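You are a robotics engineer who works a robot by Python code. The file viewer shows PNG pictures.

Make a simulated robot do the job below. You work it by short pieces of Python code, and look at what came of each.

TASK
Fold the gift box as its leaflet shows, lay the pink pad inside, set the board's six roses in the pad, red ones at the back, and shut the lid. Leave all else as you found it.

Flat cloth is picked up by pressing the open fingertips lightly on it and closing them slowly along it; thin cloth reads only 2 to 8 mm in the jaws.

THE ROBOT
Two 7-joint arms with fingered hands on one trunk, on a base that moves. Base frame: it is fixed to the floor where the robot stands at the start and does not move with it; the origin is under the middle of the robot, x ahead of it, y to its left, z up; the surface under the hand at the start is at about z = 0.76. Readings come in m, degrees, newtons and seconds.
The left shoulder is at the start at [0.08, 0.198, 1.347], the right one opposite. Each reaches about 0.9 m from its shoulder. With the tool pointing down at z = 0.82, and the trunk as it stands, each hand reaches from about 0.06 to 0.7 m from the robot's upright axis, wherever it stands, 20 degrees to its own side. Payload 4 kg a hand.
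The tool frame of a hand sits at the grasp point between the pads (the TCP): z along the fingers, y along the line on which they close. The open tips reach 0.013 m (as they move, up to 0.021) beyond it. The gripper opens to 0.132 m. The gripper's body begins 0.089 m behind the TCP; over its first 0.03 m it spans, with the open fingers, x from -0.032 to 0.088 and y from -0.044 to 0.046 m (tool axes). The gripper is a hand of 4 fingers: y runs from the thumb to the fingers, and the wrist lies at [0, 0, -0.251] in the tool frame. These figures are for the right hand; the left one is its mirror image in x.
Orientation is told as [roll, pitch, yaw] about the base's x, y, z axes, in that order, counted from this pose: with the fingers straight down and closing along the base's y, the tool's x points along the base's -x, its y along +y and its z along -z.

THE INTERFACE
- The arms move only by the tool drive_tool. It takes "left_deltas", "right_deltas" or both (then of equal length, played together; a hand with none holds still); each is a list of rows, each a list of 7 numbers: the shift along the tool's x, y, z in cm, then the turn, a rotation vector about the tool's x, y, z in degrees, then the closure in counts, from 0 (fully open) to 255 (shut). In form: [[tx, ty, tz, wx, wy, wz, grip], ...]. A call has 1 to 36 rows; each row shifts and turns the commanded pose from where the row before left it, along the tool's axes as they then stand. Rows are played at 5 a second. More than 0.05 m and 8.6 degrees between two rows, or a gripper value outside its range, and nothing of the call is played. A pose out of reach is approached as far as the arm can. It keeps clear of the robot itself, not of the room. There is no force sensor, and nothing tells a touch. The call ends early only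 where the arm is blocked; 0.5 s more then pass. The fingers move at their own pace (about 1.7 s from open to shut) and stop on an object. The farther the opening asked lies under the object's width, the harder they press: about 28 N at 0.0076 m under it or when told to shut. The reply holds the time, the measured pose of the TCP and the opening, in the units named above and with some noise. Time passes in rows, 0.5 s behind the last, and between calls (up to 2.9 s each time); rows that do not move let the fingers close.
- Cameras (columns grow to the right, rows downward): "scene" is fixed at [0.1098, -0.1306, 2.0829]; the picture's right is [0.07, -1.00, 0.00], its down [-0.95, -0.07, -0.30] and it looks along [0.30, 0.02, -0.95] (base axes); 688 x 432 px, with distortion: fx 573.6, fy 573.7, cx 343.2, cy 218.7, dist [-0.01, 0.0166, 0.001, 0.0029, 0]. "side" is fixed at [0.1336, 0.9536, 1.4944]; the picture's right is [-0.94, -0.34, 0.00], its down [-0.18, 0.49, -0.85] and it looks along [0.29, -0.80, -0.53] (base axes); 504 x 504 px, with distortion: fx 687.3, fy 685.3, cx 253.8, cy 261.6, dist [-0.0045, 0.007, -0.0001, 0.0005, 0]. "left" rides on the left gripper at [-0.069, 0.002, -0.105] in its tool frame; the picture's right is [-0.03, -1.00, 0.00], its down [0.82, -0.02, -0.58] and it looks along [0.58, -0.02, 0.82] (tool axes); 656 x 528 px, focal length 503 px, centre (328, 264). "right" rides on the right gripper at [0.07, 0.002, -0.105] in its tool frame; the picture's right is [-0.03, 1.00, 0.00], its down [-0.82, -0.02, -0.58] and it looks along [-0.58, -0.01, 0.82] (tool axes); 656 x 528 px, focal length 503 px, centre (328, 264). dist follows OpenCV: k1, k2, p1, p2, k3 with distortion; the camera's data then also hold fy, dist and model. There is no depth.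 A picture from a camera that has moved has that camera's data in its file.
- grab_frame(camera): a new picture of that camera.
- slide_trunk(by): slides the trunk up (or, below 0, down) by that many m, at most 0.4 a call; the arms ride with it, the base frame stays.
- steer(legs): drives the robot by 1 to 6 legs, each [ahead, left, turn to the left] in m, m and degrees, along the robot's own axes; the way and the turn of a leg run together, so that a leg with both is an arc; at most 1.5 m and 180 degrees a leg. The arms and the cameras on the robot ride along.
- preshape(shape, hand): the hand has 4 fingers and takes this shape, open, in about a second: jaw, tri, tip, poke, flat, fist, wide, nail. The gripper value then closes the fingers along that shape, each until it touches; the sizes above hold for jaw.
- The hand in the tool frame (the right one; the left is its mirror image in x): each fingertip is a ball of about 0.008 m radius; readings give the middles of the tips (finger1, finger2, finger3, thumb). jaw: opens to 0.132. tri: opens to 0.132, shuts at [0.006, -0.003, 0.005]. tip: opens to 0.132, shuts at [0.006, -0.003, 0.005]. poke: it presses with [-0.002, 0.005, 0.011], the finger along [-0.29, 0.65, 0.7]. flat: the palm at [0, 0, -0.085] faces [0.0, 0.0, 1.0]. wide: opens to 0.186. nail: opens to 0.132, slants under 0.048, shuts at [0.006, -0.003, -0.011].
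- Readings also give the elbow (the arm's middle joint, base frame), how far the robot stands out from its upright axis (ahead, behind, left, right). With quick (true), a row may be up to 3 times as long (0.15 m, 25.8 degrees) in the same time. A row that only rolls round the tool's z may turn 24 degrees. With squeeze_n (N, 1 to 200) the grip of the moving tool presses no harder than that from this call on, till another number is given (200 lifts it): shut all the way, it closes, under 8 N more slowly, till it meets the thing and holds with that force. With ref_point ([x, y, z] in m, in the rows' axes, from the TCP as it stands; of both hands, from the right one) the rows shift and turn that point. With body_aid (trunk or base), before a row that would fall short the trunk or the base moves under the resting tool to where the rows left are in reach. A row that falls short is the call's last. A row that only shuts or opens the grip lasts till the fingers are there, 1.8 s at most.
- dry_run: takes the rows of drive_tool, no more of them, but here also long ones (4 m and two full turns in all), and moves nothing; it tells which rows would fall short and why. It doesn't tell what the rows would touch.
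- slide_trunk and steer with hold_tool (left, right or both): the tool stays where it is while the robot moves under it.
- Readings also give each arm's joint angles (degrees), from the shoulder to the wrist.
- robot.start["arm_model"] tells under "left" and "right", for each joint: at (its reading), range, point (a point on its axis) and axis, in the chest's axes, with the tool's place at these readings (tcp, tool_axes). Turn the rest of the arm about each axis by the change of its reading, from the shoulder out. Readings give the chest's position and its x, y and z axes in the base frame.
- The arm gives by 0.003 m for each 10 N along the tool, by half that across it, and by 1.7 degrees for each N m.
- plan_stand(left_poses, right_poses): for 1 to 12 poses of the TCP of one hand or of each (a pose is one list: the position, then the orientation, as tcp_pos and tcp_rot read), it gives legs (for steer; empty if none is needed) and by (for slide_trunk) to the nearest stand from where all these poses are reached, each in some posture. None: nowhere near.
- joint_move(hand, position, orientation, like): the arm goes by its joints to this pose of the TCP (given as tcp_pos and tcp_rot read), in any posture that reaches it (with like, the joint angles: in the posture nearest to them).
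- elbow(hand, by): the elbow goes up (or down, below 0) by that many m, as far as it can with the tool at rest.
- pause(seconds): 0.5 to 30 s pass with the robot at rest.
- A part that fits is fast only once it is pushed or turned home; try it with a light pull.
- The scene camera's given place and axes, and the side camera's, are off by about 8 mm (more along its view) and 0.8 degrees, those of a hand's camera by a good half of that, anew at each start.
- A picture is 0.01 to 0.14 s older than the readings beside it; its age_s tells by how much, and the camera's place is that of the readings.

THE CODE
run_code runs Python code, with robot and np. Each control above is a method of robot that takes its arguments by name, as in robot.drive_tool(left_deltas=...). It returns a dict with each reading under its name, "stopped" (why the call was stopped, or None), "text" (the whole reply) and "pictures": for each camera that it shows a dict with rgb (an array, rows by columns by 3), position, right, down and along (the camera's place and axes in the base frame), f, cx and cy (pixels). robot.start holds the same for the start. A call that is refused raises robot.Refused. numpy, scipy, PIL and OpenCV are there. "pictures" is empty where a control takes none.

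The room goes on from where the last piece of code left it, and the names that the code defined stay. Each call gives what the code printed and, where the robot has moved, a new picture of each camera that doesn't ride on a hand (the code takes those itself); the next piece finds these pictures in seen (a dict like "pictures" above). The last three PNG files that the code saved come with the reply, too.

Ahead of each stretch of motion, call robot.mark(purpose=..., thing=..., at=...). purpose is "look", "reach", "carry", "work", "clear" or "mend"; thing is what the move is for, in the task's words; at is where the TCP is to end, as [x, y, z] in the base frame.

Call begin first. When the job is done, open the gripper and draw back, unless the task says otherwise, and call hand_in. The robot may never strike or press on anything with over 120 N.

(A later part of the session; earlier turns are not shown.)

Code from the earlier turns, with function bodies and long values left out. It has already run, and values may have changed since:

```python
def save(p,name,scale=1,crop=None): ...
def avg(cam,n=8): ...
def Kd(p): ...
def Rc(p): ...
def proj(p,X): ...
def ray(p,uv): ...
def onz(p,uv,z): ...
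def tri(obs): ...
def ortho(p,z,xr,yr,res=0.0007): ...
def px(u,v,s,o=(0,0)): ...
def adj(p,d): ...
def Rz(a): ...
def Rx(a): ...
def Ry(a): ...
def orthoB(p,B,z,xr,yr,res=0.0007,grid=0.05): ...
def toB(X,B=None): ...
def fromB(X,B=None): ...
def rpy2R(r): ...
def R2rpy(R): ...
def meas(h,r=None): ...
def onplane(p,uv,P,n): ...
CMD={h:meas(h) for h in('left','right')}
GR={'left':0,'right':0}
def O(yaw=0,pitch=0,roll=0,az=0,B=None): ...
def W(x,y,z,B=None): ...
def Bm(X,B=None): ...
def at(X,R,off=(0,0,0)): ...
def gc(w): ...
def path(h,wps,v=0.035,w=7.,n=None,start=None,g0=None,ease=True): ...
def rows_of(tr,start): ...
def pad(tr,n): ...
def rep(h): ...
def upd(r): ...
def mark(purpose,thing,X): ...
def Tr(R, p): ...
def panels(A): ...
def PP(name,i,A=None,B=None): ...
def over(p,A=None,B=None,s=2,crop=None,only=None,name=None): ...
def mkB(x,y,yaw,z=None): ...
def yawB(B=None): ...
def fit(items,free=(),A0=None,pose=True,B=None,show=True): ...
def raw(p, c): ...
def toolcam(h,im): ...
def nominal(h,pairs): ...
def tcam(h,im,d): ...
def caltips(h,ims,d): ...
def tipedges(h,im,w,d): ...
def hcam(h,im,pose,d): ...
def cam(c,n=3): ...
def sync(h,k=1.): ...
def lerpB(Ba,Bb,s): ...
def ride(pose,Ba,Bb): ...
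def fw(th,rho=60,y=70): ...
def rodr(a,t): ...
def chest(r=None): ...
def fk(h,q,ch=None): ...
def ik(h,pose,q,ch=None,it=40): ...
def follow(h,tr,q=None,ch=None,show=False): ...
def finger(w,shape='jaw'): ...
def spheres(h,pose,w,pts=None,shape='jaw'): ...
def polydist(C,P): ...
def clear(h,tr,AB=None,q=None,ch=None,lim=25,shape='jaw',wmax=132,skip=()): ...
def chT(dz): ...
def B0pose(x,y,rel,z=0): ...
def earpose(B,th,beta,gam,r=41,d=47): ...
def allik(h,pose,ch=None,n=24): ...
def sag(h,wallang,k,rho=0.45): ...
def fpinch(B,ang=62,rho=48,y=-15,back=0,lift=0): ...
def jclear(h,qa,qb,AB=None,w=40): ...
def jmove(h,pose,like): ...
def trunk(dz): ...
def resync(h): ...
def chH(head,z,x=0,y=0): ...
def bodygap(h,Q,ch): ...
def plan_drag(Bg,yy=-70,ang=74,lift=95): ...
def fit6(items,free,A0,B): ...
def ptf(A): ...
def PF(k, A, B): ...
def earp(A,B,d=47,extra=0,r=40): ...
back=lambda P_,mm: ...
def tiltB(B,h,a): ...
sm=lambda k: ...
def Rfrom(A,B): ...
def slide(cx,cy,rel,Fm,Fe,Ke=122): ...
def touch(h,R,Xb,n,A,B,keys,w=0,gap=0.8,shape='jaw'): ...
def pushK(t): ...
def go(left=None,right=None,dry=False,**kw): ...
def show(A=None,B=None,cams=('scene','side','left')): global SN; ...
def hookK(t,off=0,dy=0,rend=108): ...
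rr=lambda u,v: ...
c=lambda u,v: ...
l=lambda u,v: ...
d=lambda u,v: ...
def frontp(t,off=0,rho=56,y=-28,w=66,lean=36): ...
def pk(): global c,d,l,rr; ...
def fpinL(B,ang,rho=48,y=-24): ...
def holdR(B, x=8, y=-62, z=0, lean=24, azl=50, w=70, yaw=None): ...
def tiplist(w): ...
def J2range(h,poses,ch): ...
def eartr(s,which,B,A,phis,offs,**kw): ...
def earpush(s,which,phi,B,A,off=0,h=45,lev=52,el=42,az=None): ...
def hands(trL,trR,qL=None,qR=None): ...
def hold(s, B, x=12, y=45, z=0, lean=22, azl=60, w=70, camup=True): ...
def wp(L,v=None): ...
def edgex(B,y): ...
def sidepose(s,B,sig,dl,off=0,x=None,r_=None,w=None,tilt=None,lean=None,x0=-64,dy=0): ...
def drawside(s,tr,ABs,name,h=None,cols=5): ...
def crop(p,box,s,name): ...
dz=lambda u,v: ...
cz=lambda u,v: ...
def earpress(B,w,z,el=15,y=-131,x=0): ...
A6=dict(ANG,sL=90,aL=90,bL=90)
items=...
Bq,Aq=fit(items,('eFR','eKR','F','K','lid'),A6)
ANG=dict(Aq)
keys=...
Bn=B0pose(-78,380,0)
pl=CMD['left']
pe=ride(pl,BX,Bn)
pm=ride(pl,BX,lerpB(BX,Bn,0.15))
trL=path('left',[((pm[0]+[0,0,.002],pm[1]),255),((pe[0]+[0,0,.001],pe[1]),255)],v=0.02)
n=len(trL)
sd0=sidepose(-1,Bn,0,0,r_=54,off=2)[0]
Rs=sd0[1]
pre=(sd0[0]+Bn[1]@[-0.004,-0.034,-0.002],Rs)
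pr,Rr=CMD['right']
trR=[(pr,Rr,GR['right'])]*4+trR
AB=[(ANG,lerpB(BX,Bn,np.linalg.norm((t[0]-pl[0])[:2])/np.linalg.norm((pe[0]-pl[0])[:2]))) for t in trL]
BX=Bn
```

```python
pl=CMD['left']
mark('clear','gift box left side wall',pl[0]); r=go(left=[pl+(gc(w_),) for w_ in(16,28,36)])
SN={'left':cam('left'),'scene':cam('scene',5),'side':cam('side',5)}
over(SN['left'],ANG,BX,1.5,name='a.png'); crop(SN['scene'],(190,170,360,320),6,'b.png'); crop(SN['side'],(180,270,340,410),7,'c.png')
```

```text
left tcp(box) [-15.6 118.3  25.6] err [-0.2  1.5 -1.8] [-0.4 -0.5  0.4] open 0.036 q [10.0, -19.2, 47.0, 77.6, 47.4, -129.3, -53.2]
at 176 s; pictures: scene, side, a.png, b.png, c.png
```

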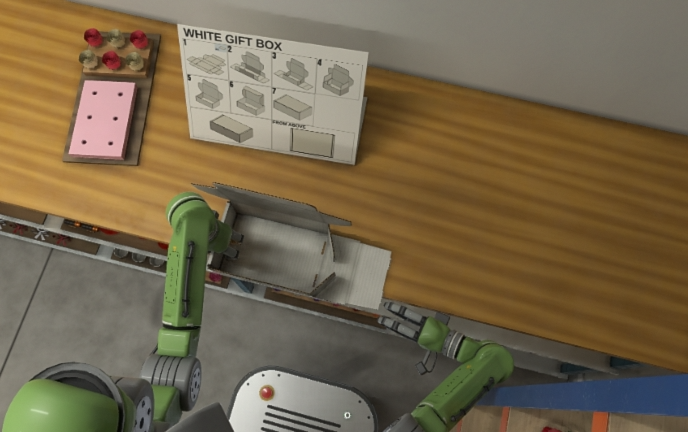

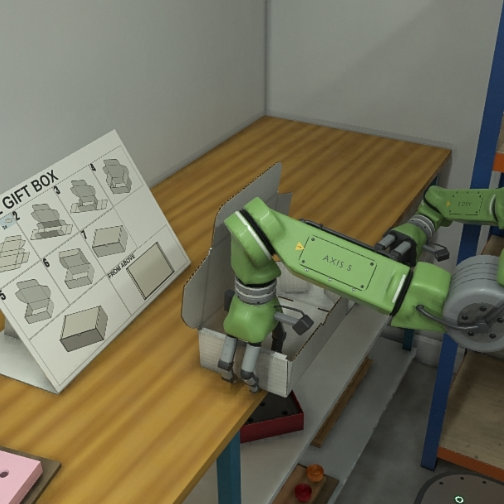

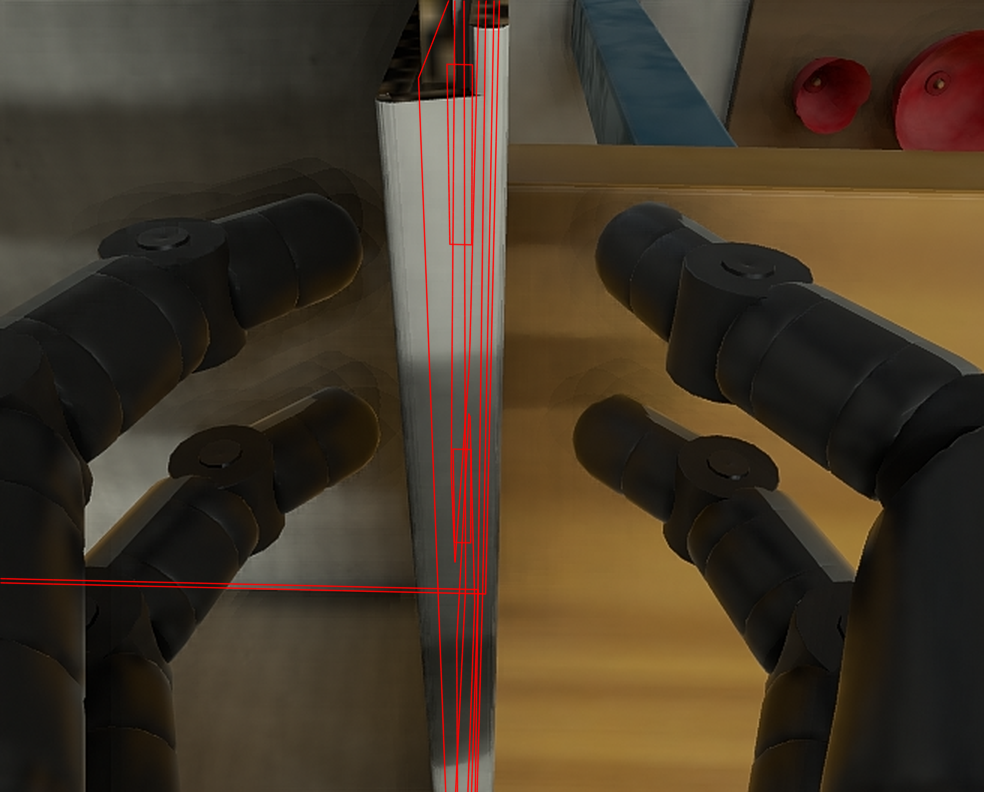

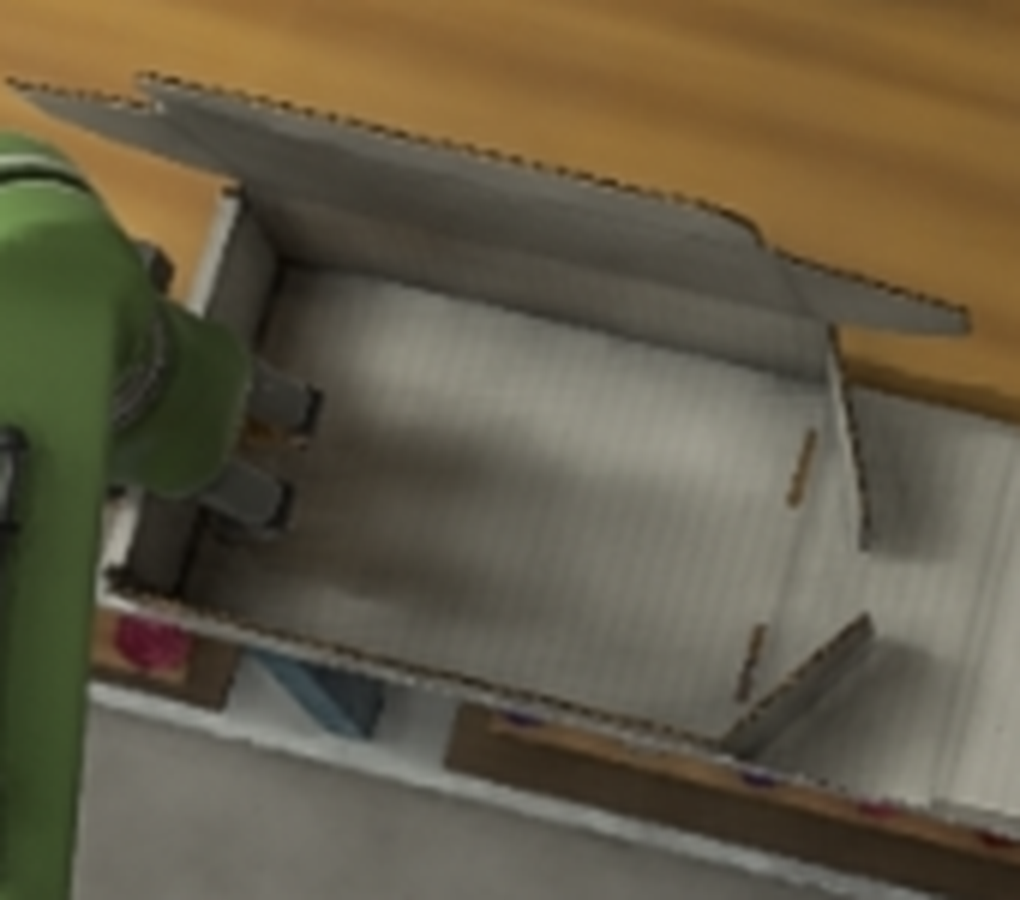

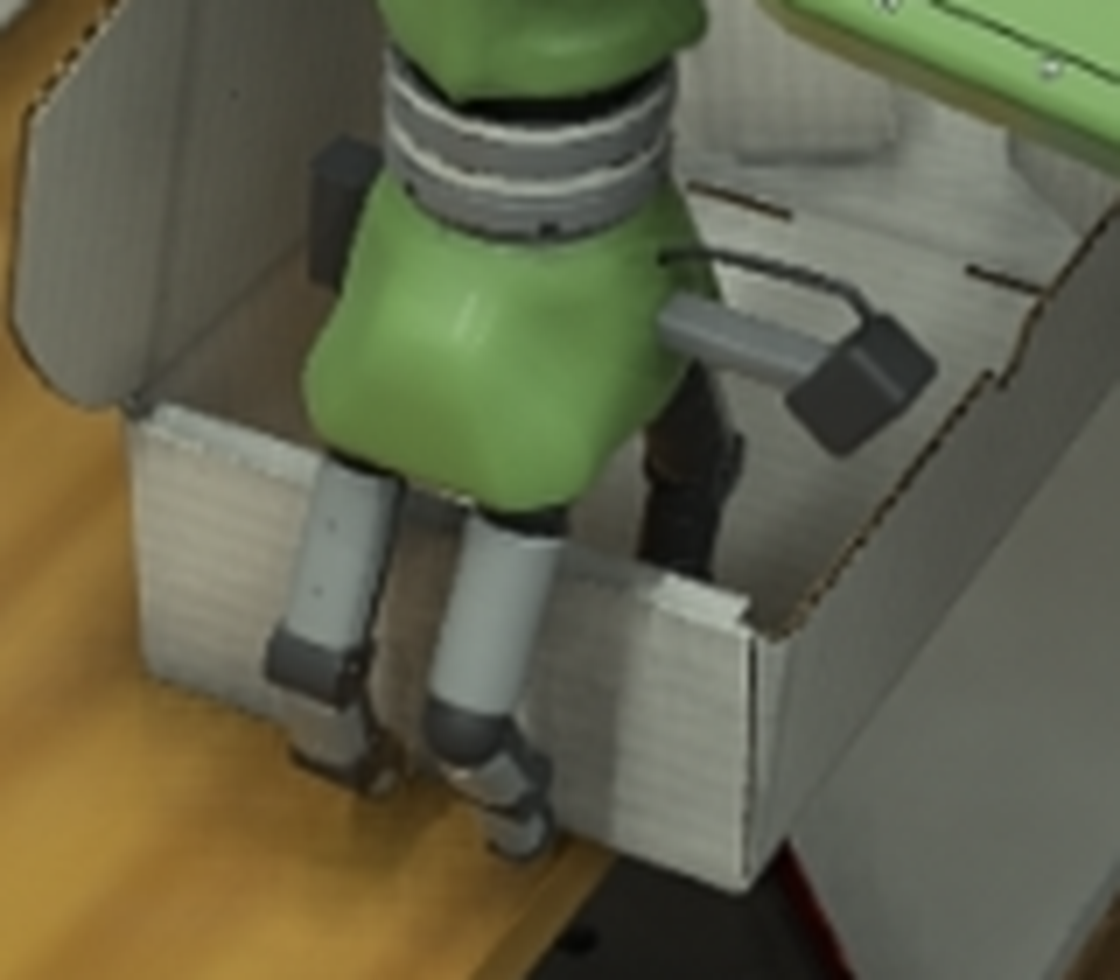

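```python
S=dict(SN); cz=lambda u,v:(S['scene'],px(u,v,6,(190,170))); dz=lambda u,v:(S['side'],px(u,v,7,(180,270))); SN['right']=cam('right'); pk()
items=[cz(803,467)+('slotR1',None),cz(752,663)+('slotR-1',None),c(806,586)+('bR',2),dz(741,200)+('slotR1',None),dz(742,892)+('sL',0),dz(150,672)+('sL',1),cz(968,312)+('dR',5),cz(8,80)+('dL',5),dz(778,640)+('F',2),cz(866,615)+('eFR',3),cz(866,548)+('eKR',3),rr(875,232)+('eFR',3),rr(936,147)+('eFR',4),l(508,27)+('sL',3)]
Bq,Aq=fit(items,('eFR','eKR','F','K','lid'),ANG); print(Bm(Bq[0]),yawB(Bq)-yawB(BX)); BX=Bq; ANG=dict(Aq); print(np.round(panels(ANG)['eFR'][2:4]),np.round(panels(ANG)['eKR'][2:4]),edgex(BX,-256))
def earpin(B,x,yo,w,z=50,tilt=10,lean=7):   # outer tips' middle at (x,yo,z)
    R=O(yaw=180,pitch=-lean,roll=-tilt,B=B); cy=-np.sign((B[1].T@R)[1,1])
    return at(W(x,yo,z,B),R,(0,cy*(w/2+8),5))+(gc(w),)
sync('left'); pl,Rl=CMD['left']
e0=earpin(BX,-8,-179,42,z=56); e1=earpin(BX,-8,-176,40,z=51)
ta=path('left',[((pl+[0,0,.065],Rl),gc(36)),((W(-14,70,112),O(yaw=180,pitch=-7)),gc(38)),((W(-12,-110,108),e0[1]),gc(42)),((e0[0]+[0,0,.022],e0[1]),gc(42)),(e1[:2],e1[2],0.015)],v=0.04)
pin=[earpin(BX,x_,y_,w_) for x_,y_,w_ in[(-7,-165,34),(-4,-150,24),(-2,-135,12),(-1,-123,2)]]
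Q=clear('left',ta,(ANG,BX),lim=25); print(len(ta),J2range('left',ta[::2],chest()))
for P_,ph in zip(pin,[58,68,81,93]): clear('left',[P_],(dict(ANG,eFR=ph,eKR=max(ph,65)),BX),Q[-1],lim=8)
for sg in(55,62,68):
    sp=sidepose(-1,BX,sg,0,r_=54); clear('left',pin[-1:],(dict(ANG,sR=sg,eFR=93,eKR=93),BX),Q[-1],lim=30,skip=('eFR','eKR')); print(hands(pin[-1:],[sp[0]],Q[-1],[10,-25,60,60,100,-120,-45]))
```

```text
pose [0.4216 0.0737 0.7624] -9.0 in B0 [-76.3 381.7   0. ] {'eFR': np.float64(55.3), 'eKR': np.float64(61.6), 'F': np.float64(83.3), 'K': np.float64(97.8), 'lid': np.float64(-6.2)} res [0.8 1.1 1.1 0.8 0.2 1.  1.5 0.9 0.5 0.7 0.1 0.6 0.6 0.2]
[1.7 1.7 0. ] 0.19704143688684894
[[ -18. -159.   13.]
 [ -24. -159.   61.]] [[  12. -152.   -2.]
 [   6. -152.   46.]] -37.57728695652174
left maxerr 0.0 at 11 margins [ 82.  39.  31.  66. 106.  19. 123.] end [ -25.  -16.   51.   72.   46. -119.  -22.] maxstep 8.0
   {'eFR/tip': (7, 11), 'eFR/fing': (8, 11), 'sL/fing': (13, 0), 'sL/tip': (14, 0), 'bL/fing': (14, 0), 'eFL/fing': (16, 0), 'bL/tip': (16, 0), 'eKR/tip': (16, 9), 'eFL/tip': (17, 0), 'eKL/tip': (18, 0), 'eKL/fing': (21, 0), 'eKR/fing': (21, 11)}
12 [(9, -4, -28), (7, -1, -29), (-5, -2, -30), (-14, -1, -28), (-24, 1, -24), (-25, 0, -24)]
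left maxerr 0.1 at 0 margins [ 83.  49.  44.  70. 118.  45. 149.] end [ -24.  -17.   51.   72.   46. -119.  -23.] maxstep 0
   {'eFR/tip': (0, 0), 'eFR/fing': (1, 0)}
left maxerr 0.0 at 0 margins [ 85.  49.  44.  71. 117.  45. 147.] end [ -22.  -17.   51.   73.   47. -119.  -25.] maxstep 0
   {'eFR/tip': (-3, 0), 'eFR/fing': (-2, 0), 'eKR/tip': (1, 0)}
left maxerr 0.0 at 0 margins [ 86.  49.  43.  71. 116.  44. 146.] end [ -21.  -17.   52.   73.   48. -120.  -26.] maxstep 0
   {'eFR/fing': (-4, 0), 'eFR/tip': (-3, 0), 'eKR/tip': (0, 0), 'eKR/fing': (8, 0)}
left maxerr 0.0 at 0 margins [ 87.  48.  43.  71. 116.  44. 146.] end [ -20.  -18.   52.   73.   48. -120.  -26.] maxstep 0
   {'eFR/fing': (-4, 0), 'eFR/tip': (-2, 0), 'eKR/tip': (-1, 0), 'eKR/fing': (7, 0)}
left maxerr 0.0 at 0 margins [ 87.  48.  43.  71. 116.  44. 146.] end [ -20.  -18.   52.   73.   48. -120.  -26.] maxstep 0
   {'sR/tip': (17, 0), 'lid/body': (30, 0), 'bR/fing': (30, 0)}
(49, 0, 'fing', 'tip')
left maxerr 0.0 at 0 margins [ 87.  48.  43.  71. 116.  44. 146.] end [ -20.  -18.   52.   73.   48. -120.  -26.] maxstep 0
   {'sR/tip': (11, 0), 'bR/fing': (18, 0), 'sR/fing': (23, 0), 'bR/tip': (29, 0), 'lid/body': (30, 0)}
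(35, 0, 'fing', 'tip')
left maxerr 0.0 at 0 margins [ 87.  48.  43.  71. 116.  44. 146.] end [ -20.  -18.   52.   73.   48. -120.  -26.] maxstep 0
   {'sR/tip': (7, 0), 'bR/fing': (8, 0), 'sR/fing': (16, 0), 'bR/tip': (22, 0), 'lid/body': (30, 0)}
(25, 0, 'fing', 'tip')
at 176 s; pictures: none, as the robot has not moved
```

```python
Bq,Aq=fit(items,('eFR','eKR','F','lid'),dict(ANG,K=85.6,lid=13)); BX=Bq; ANG=dict(Aq); print(np.round(panels(ANG)['eKR'][2:4]))
e0=earpin(BX,-9,-179,42,z=56); e1=earpin(BX,-9,-177,40,z=50)
ta=path('left',[((pl+[0,0,.065],Rl),gc(36)),((W(-14,70,112),O(yaw=180,pitch=-7)),gc(38)),((W(-12,-110,108),e0[1]),gc(42)),((e0[0]+[0,0,.022],e0[1]),gc(42)),(e1[:2],e1[2],0.015)],v=0.04)
pin=[earpin(BX,x_,y_,w_,z=49) for x_,y_,w_ in[(-8,-169,36),(-6,-159,30),(-3,-148,22),(-1,-137,13),(0,-128,6),(0,-124,3)]]
pin=pin+[pin[-1][:2]+(255,)]*2
Q=clear('left',ta,(ANG,BX),lim=14)
r=go(left=ta+pin,dry=True)
if 'every row' in r['text']:
    mark('reach','gift box right ears',e1[0]); r=go(left=ta)
    if not r['stopped']:
        mark('work','gift box right ears',pin[-1][0]); r=go(left=pin,squeeze_n=18)
A7=dict(ANG,eFR=93,eKR=93); show(A7,BX,['scene','left','right'])
```

```text
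pose [0.4214 0.0736 0.7624] -9.0 in B0 [-76.4 381.6   0. ] {'eFR': np.float64(55.2), 'eKR': np.float64(64.2), 'F': np.float64(83.4), 'lid': np.float64(13.3)} res [0.8 1.2 1.1 0.8 0.2 1.  1.4 0.7 0.6 0.8 5.7 0.7 0.6 0.3]
[[  12. -149.   11.]
 [  16. -149.   60.]]
left maxerr 0.0 at 12 margins [ 82.  39.  31.  66. 106.  19. 123.] end [ -25.  -16.   51.   72.   46. -119.  -22.] maxstep 7.0
   {'eFR/tip': (8, 12), 'eFR/fing': (9, 12), 'sL/fing': (13, 0)}
dry 21 every row is in reach
left fingertips at the last pose, as now bent (base frame): [[0.382, -0.062, 0.814], [0.417, -0.067, 0.817], [0.425, -0.016, 0.809], [0.39, -0.012, 0.805]]
left tcp(box) [  -8.7 -148.6   52.1] err [ 0.9 -0.1  2.1] [-0.2 -0.3 -0.1] open 0.0396 q [-25.2, -17.1, 51.4, 73.2, 46.1, -118.6, -22.6]
left tcp(box) [  -1.4 -113.7   53.2] err [-0.8  0.1  1. ] [-0.1 -0.5  0.1] open 0.0043 q [-19.9, -18.6, 52.0, 74.4, 47.7, -119.9, -26.9]
at 182 s; pictures: scene, side, a.png, b.png, c.png
```

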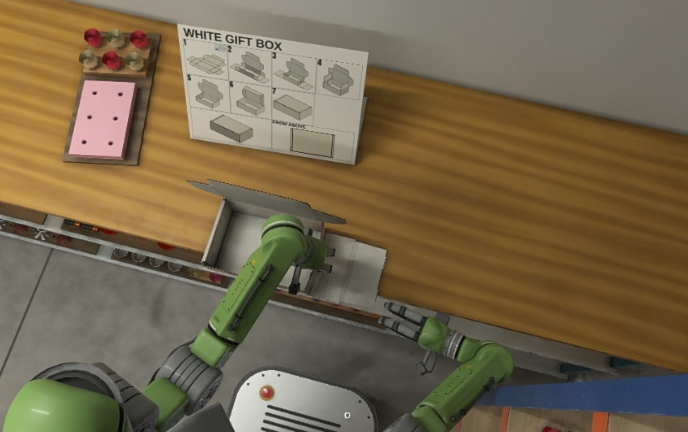

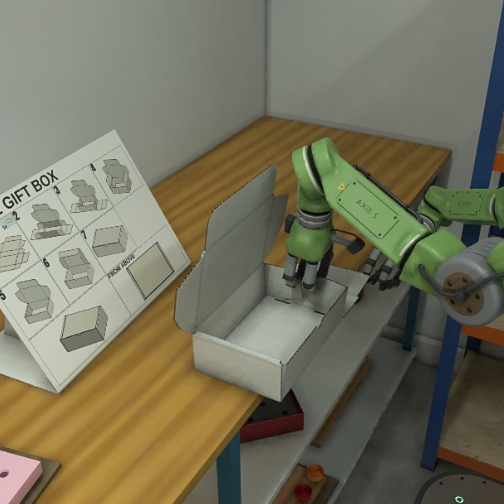

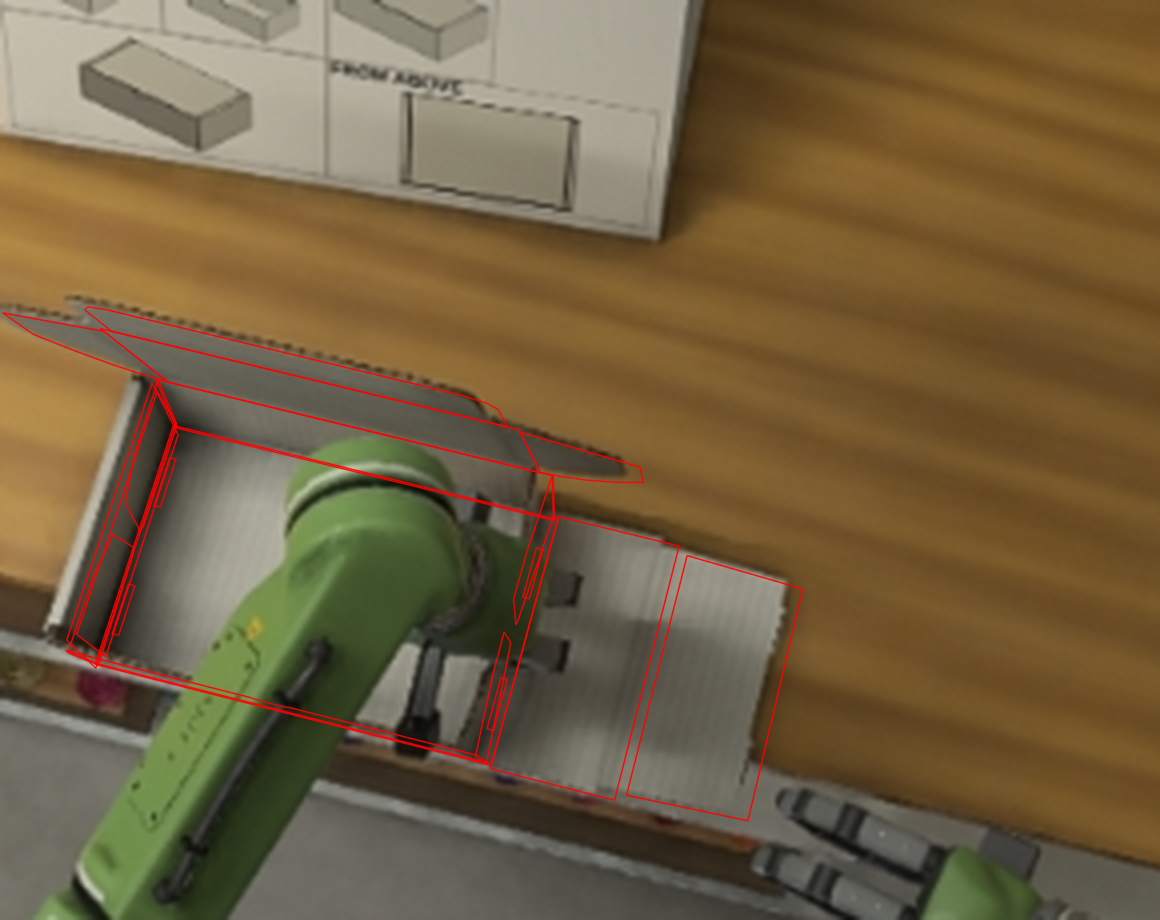

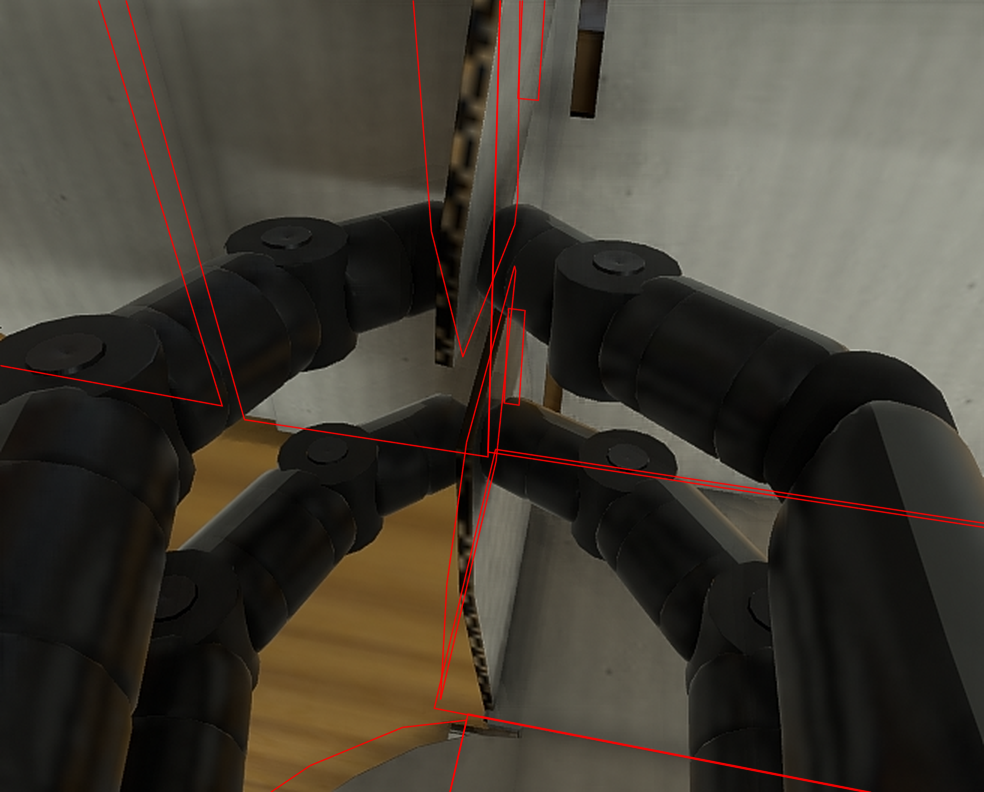

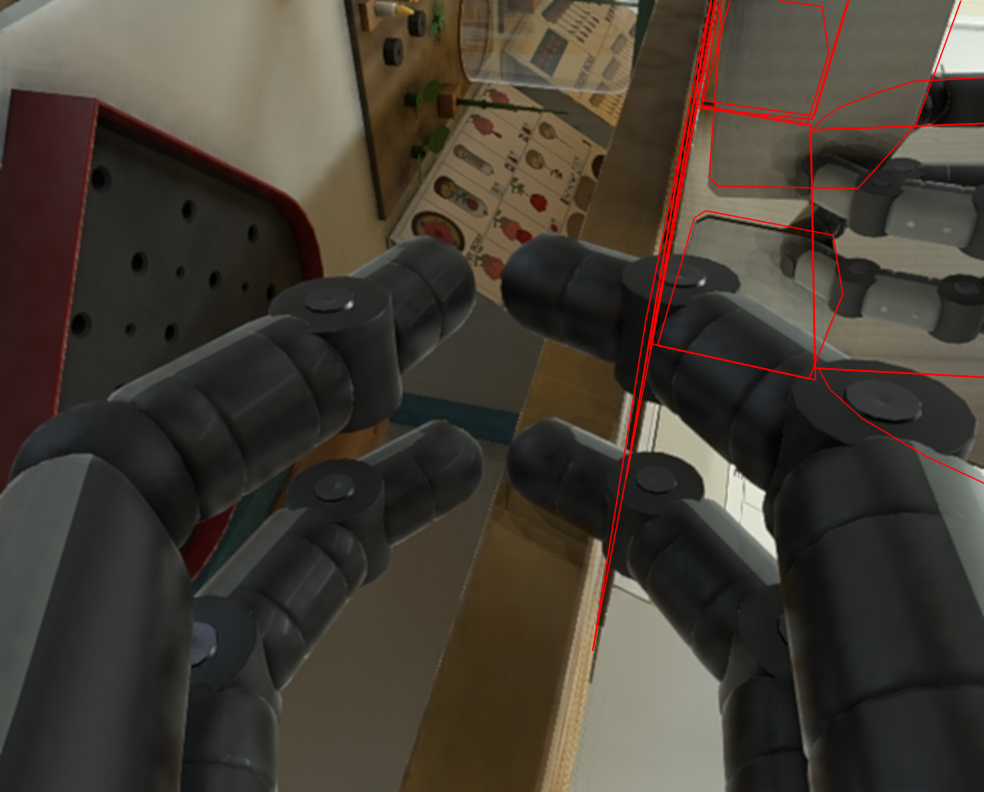

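```python
pk()
items=[c(787,579)+('bR',2),l(583,115)+('slotR-1',(0,3)),c(626,464)+('dR',5),l(444,366)+('eFR',3),l(466,455)+('eKR',3),c(138,376)+('sL',2),c(48,637)+('sL',3),l(572,60)+('slotR-1',(2,3)),l(243,417)+('sR',2),l(465,140)+('eFR',4)]
SN['side']=cam('side'); pk(); over(SN['side'],A7,BX,3,crop=(100,90,440,400),name='b.png')
items+=[d(288,839)+('sL',1),d(540,930)+('sL',0)]
Bq,Aq=fit(items[:-1],('eFR','eKR','lid'),A7); print(Bm(Bq[0]),yawB(Bq)-yawB(BX)); over(SN['left'],Aq,Bq,1.5,name='a.png'); over(SN['side'],Aq,Bq,3,crop=(100,90,440,430),name='b.png'); print(edgex(Bq,-256))
```

```text
pose [0.4279 0.0814 0.7624] -10.8 in B0 [-71.3 390.4   0. ] {'eFR': np.float64(83.9), 'eKR': np.float64(86.2), 'lid': np.float64(13.2)} res [ 3.2  1.5  0.2  5.   5.2  3.2  4.5  0.  13.8 69.   4.4]
[5.2 8.7 0. ] -1.8205947585732893
-34.25315354501957
at 182 s; pictures: a.png, b.png
```

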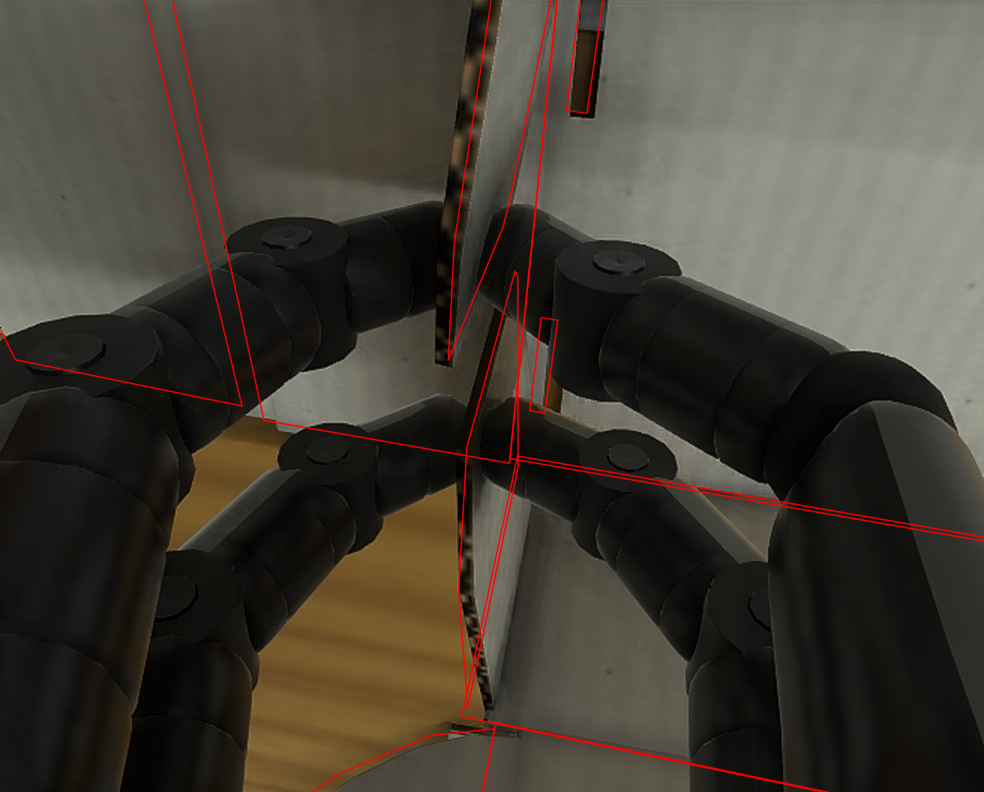

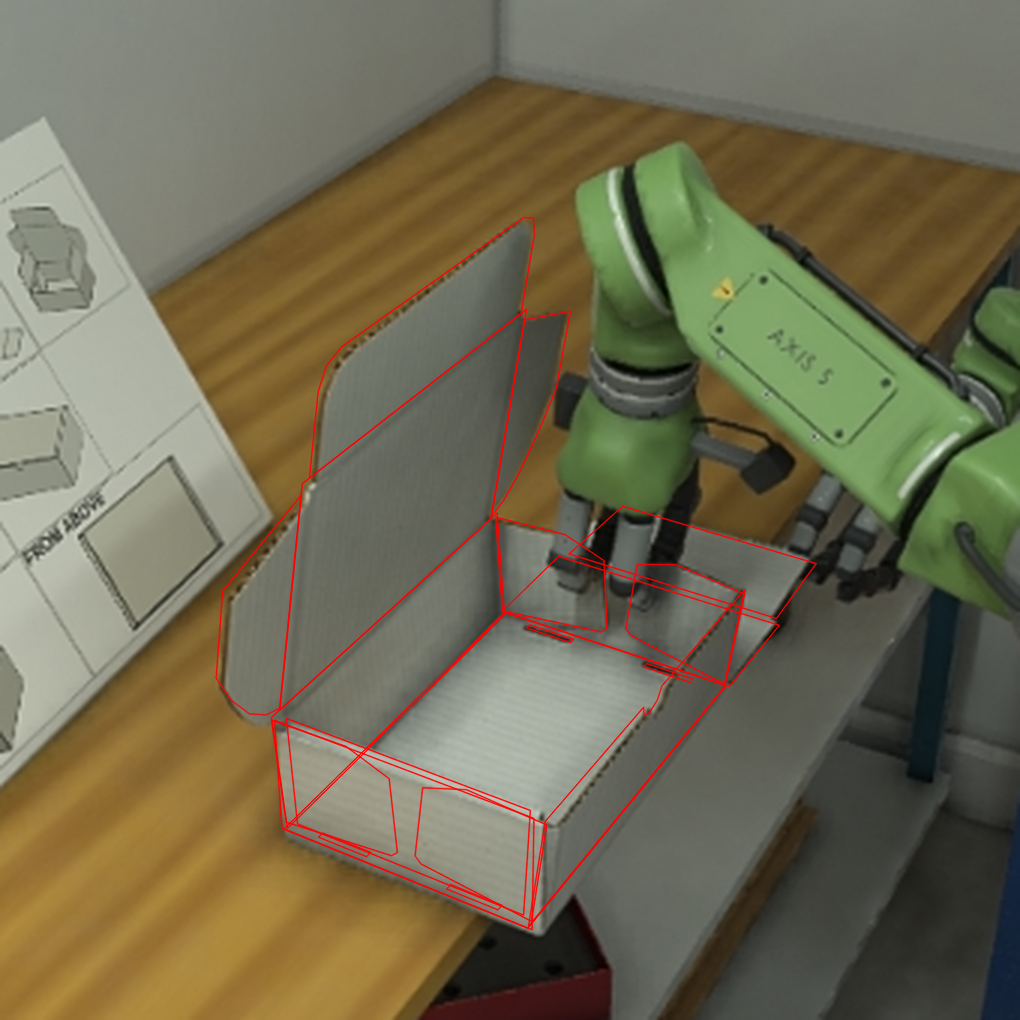

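```python
items=[c(787,579)+('bR',2),l(583,115)+('slotR-1',(0,3)),c(626,464)+('dR',5),l(444,366)+('eFR',3),l(466,455)+('eKR',3),c(136,376)+('sL',2),c(47,637)+('sL',3),l(572,60)+('slotR-1',(2,3)),l(243,417)+('sR',2),d(285,838)+('sL',1),d(540,933)+('sL',0),d(549,633)+('slotR1',None),l(556,412)+('slotR1',1),d(552,826)+('F',2)]
Bq,Aq=fit(items,('eFR','eKR','lid','F'),A7); print(Bm(Bq[0]),yawB(Bq)-yawB(BX)); over(SN['left'],Aq,Bq,1.5,name='a.png'); print(edgex(Bq,-256))
BX=Bq; ANG=dict(Aq); sync('right')
k1=[0,10,20,32,45,54,61]
sd=[sidepose(-1,BX,k,0,r_=53,off=(2 if k==0 else 0),x=np.interp(k,[0,15,50],[-62,-62,-25])) for k in k1]; trS=[a[0] for a in sd]
tr=path('right',[(trS[0][:2],trS[0][2],0.016)]+wp(trS[1:],0.018),w=6)
sb=[sidepose(-1,BX,k,0,r_=53,x=-25)[0] for k in(50,38)]; trb=path('right',wp(sb,0.018),start=tr[-1][:2],g0=tr[-1][2]); print(len(tr),len(trb))
Q=clear('right',tr+trb,(ANG,BX),lim=14,skip=('sR','bR')); print(hands([meas('left')+(255,)],tr+trb),J2range('right',(tr+trb)[::2],chest()))
clear('left',[meas('left')+(255,)],(dict(ANG,sR=61),BX),lim=20,skip=('eFR','eKR'));
r=go(right=tr+trb,dry=True)
```

```text
pose [0.426  0.0826 0.7624] -9.5 in B0 [-73.3 391.2   0. ] {'eFR': np.float64(82.9), 'eKR': np.float64(85.4), 'lid': np.float64(14.2), 'F': np.float64(84.3)} res [ 1.1  0.4  0.9  1.8  2.8  1.2  2.4  0.  21.3  1.6  0.6  0.7  3.6  1.3]
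[3.1 9.6 0. ] -0.4658345113544051
-38.26247662941867
13 5
right maxerr 0.1 at 17 margins [72. 41. 51. 47. 51. 34. 93.] end [  22.  -19.   38.   65.  110. -121.  -61.] maxstep 4.0
   {'table/tip': (-1, 5), 'table/fing': (2, 3), 'table/body': (11, 4)}
(29, 12, 'fing', 'tip') [(35, -6, -7), (30, -9, -8), (29, -11, -22), (27, -13, -30), (23, -13, -32), (19, -12, -33), (15, -13, -35), (18, -12, -34), (21, -11, -30)]
left maxerr 0.0 at 0 margins [ 87.  48.  43.  72. 116.  44. 145.] end [ -20.  -18.   52.   74.   48. -120.  -27.] maxstep 0
   {'sR/tip': (4, 0), 'bR/fing': (12, 0), 'sR/fing': (17, 0)}
dry 18 every row is in reach
right fingertips at the last pose, as now bent (base frame): [[0.346, -0.14, 0.831], [0.38, -0.152, 0.834], [0.378, -0.159, 0.815], [0.345, -0.147, 0.813]]
at 182 s; pictures: scene, side, a.png
```

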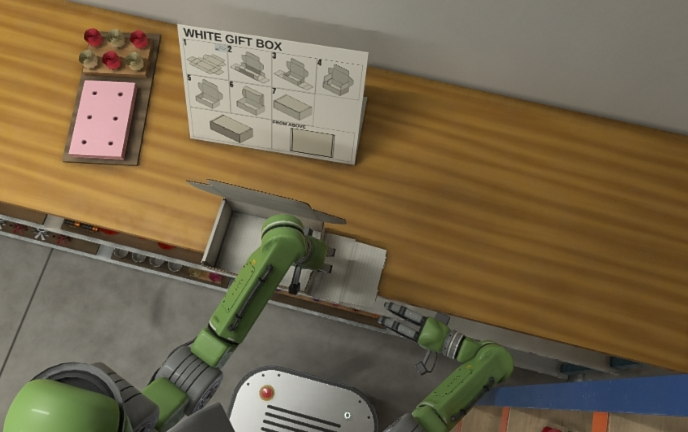

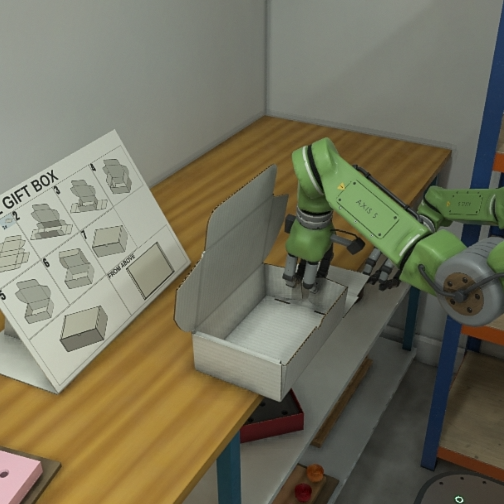

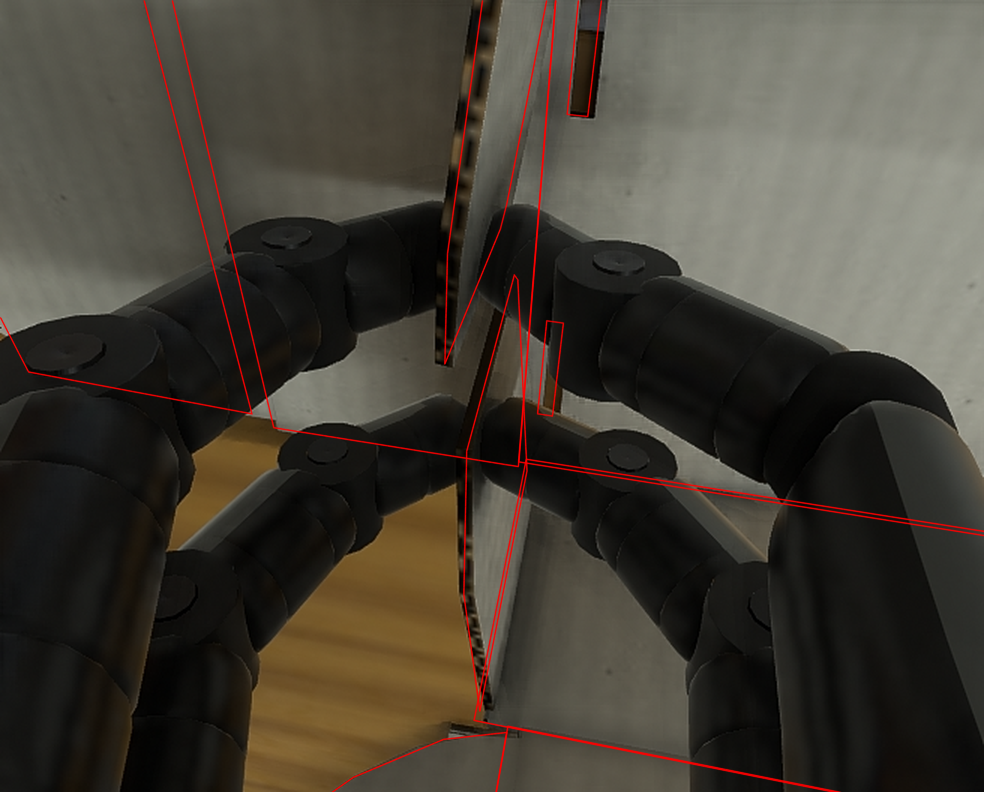

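```python
k1=[0,10,20,32,45,54,60]
sd=[sidepose(-1,BX,k,0,r_=53,off=(2 if k==0 else 0),x=np.interp(k,[0,19,60],[-72,-72,-22])) for k in k1]; trS=[a[0] for a in sd]
tr=path('right',[(trS[0][:2],trS[0][2],0.016)]+wp(trS[1:],0.02),w=6)
sb=[sidepose(-1,BX,k,0,r_=53,x=-22)[0] for k in(50,38)]; trb=path('right',wp(sb,0.018),start=tr[-1][:2],g0=tr[-1][2]); print(len(tr),len(trb))
Q=clear('right',tr+trb,(ANG,BX),lim=14,skip=('sR','bR'))
mark('work','gift box right side wall',tr[-1][0]); r=go(right=tr+trb,left=[CMD['left']+(255,)],squeeze_n=30)
A8=dict(ANG,sR=38); show(A8,BX,['scene','left','side'])
```

```text
12 5
right maxerr 0.1 at 16 margins [72. 42. 51. 47. 51. 34. 94.] end [  22.  -18.   38.   65.  110. -121.  -61.] maxstep 5.0
   {'table/tip': (9, 4), 'table/fing': (11, 0)}
left tcp(box) [  -3.1 -123.1   53.7] err [-0.4  0.3  1.5] [-0.1 -0.5 -0. ] open 0.0041 q [-19.9, -18.5, 52.1, 74.3, 47.8, -120.0, -26.9]
right tcp(box) [ -22.1 -245.    61.9] err [ 1.4 -0.7 -0.5] [-0.1  0.2 -0.1] open 0.0145 q [21.9, -18.6, 38.6, 65.1, 109.5, -120.8, -60.9]
at 186 s; pictures: scene, side, a.png, b.png, c.png
```

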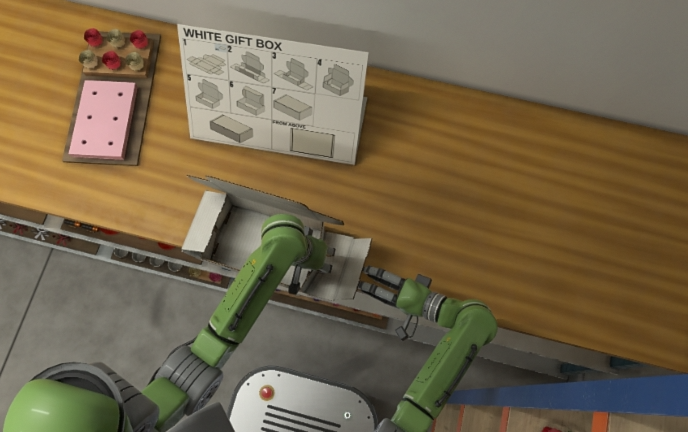

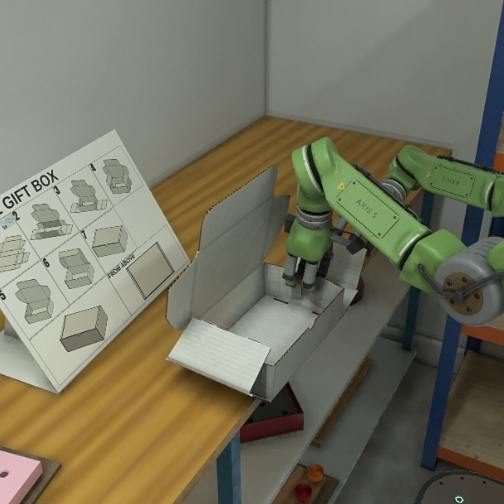

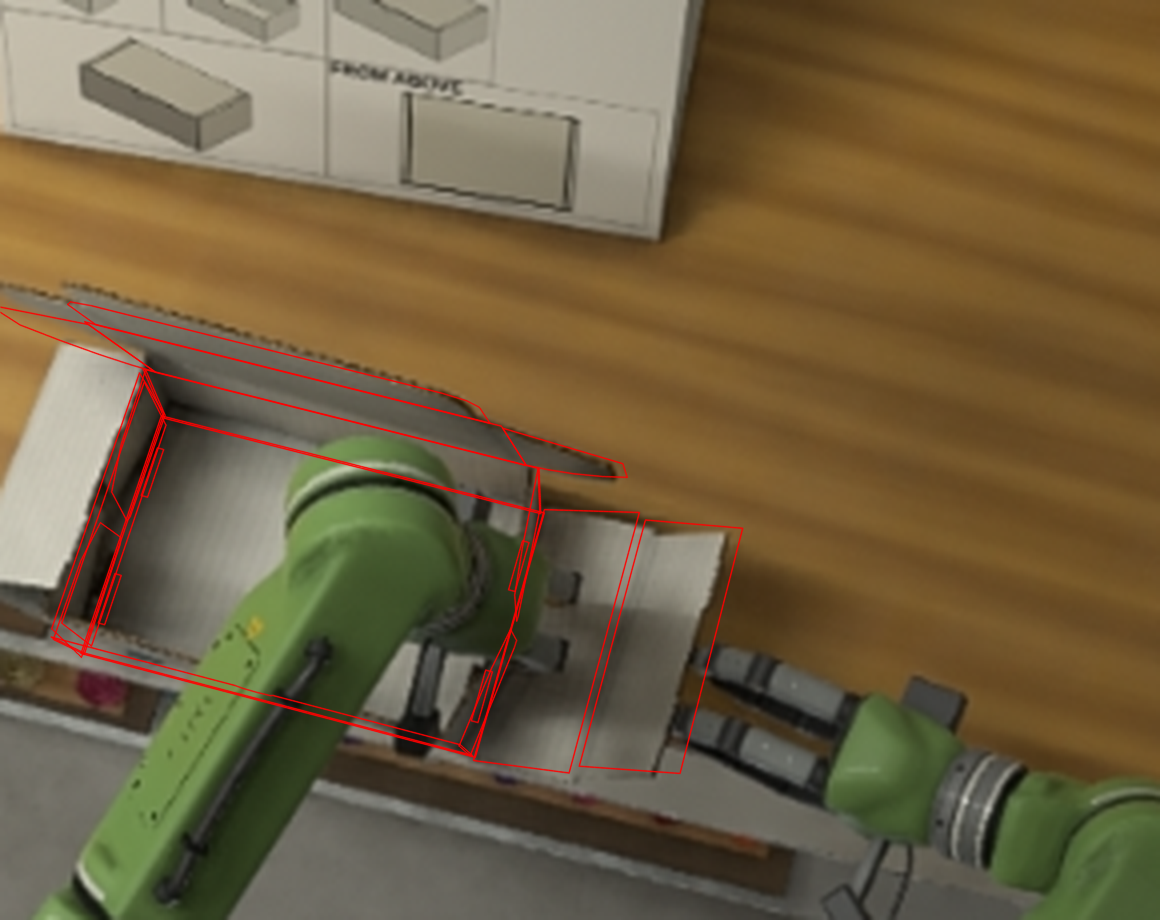

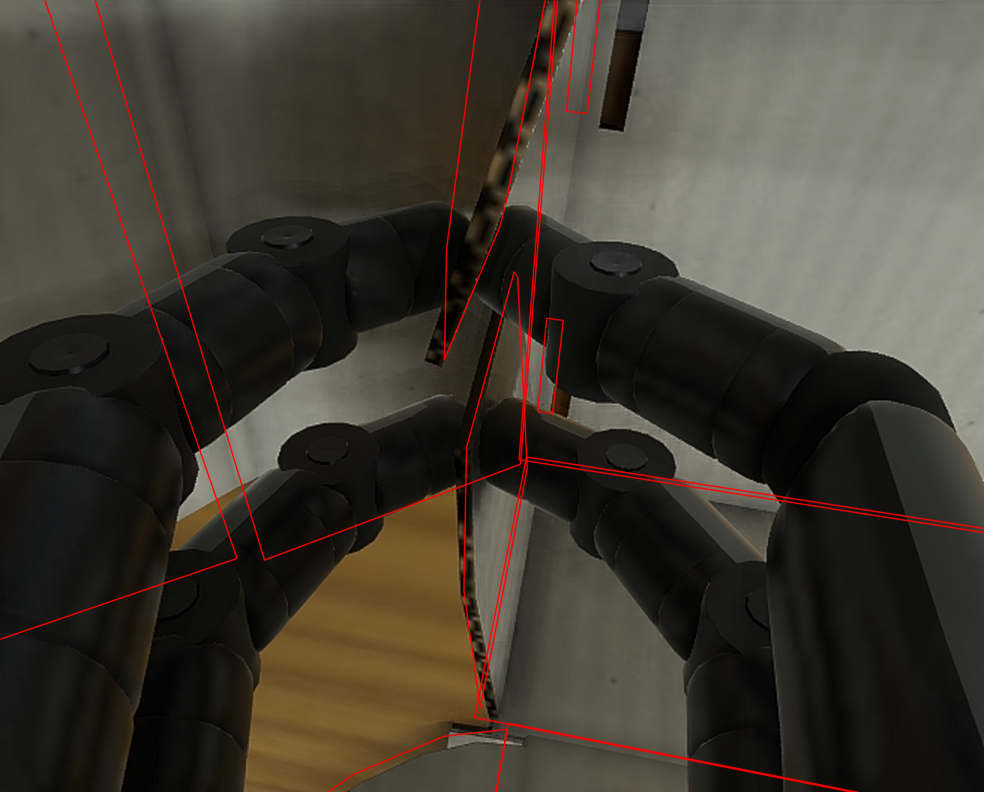

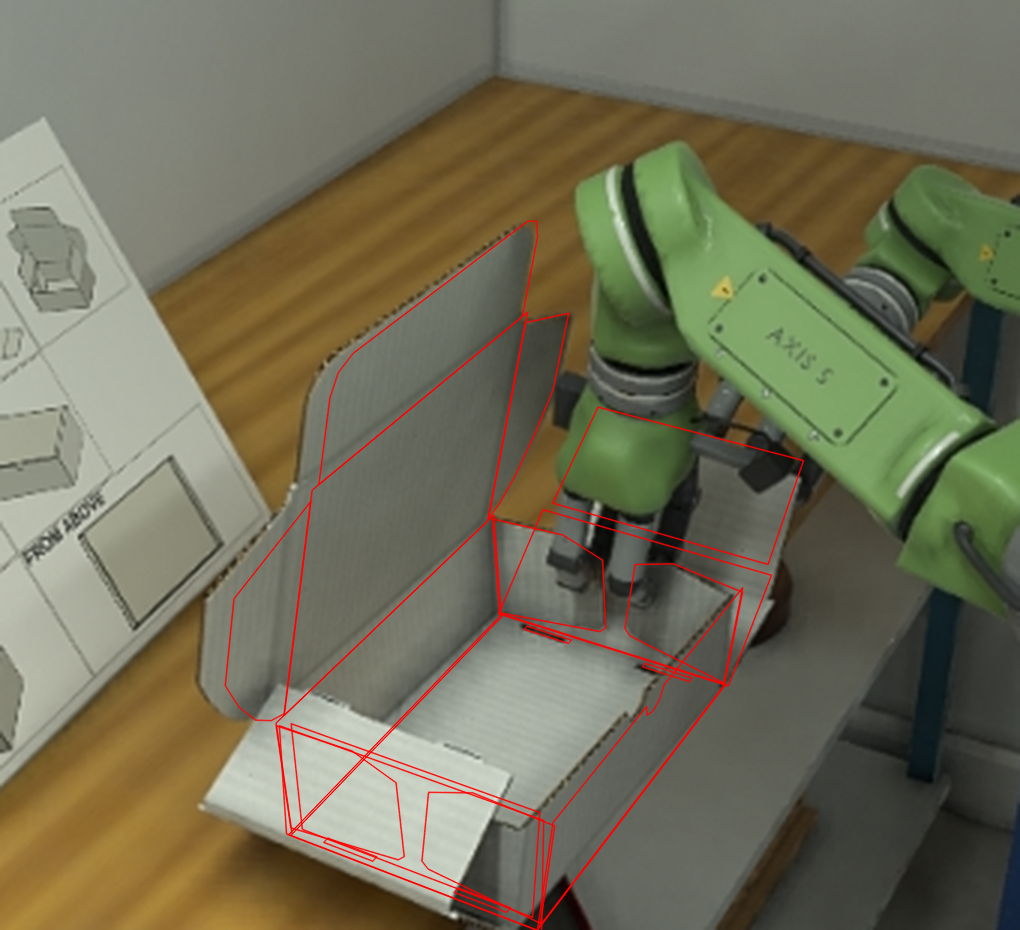

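```python
SN['right']=cam('right'); SN['scene']=cam('scene',6); SN['side']=cam('side',6)
crop(SN['scene'],(170,160,400,320),5,'a.png'); crop(SN['side'],(150,220,390,420),5,'b.png'); over(SN['right'],A8,BX,1.5,name='c.png')
```

```text
at 186 s; pictures: a.png, b.png, c.png
```

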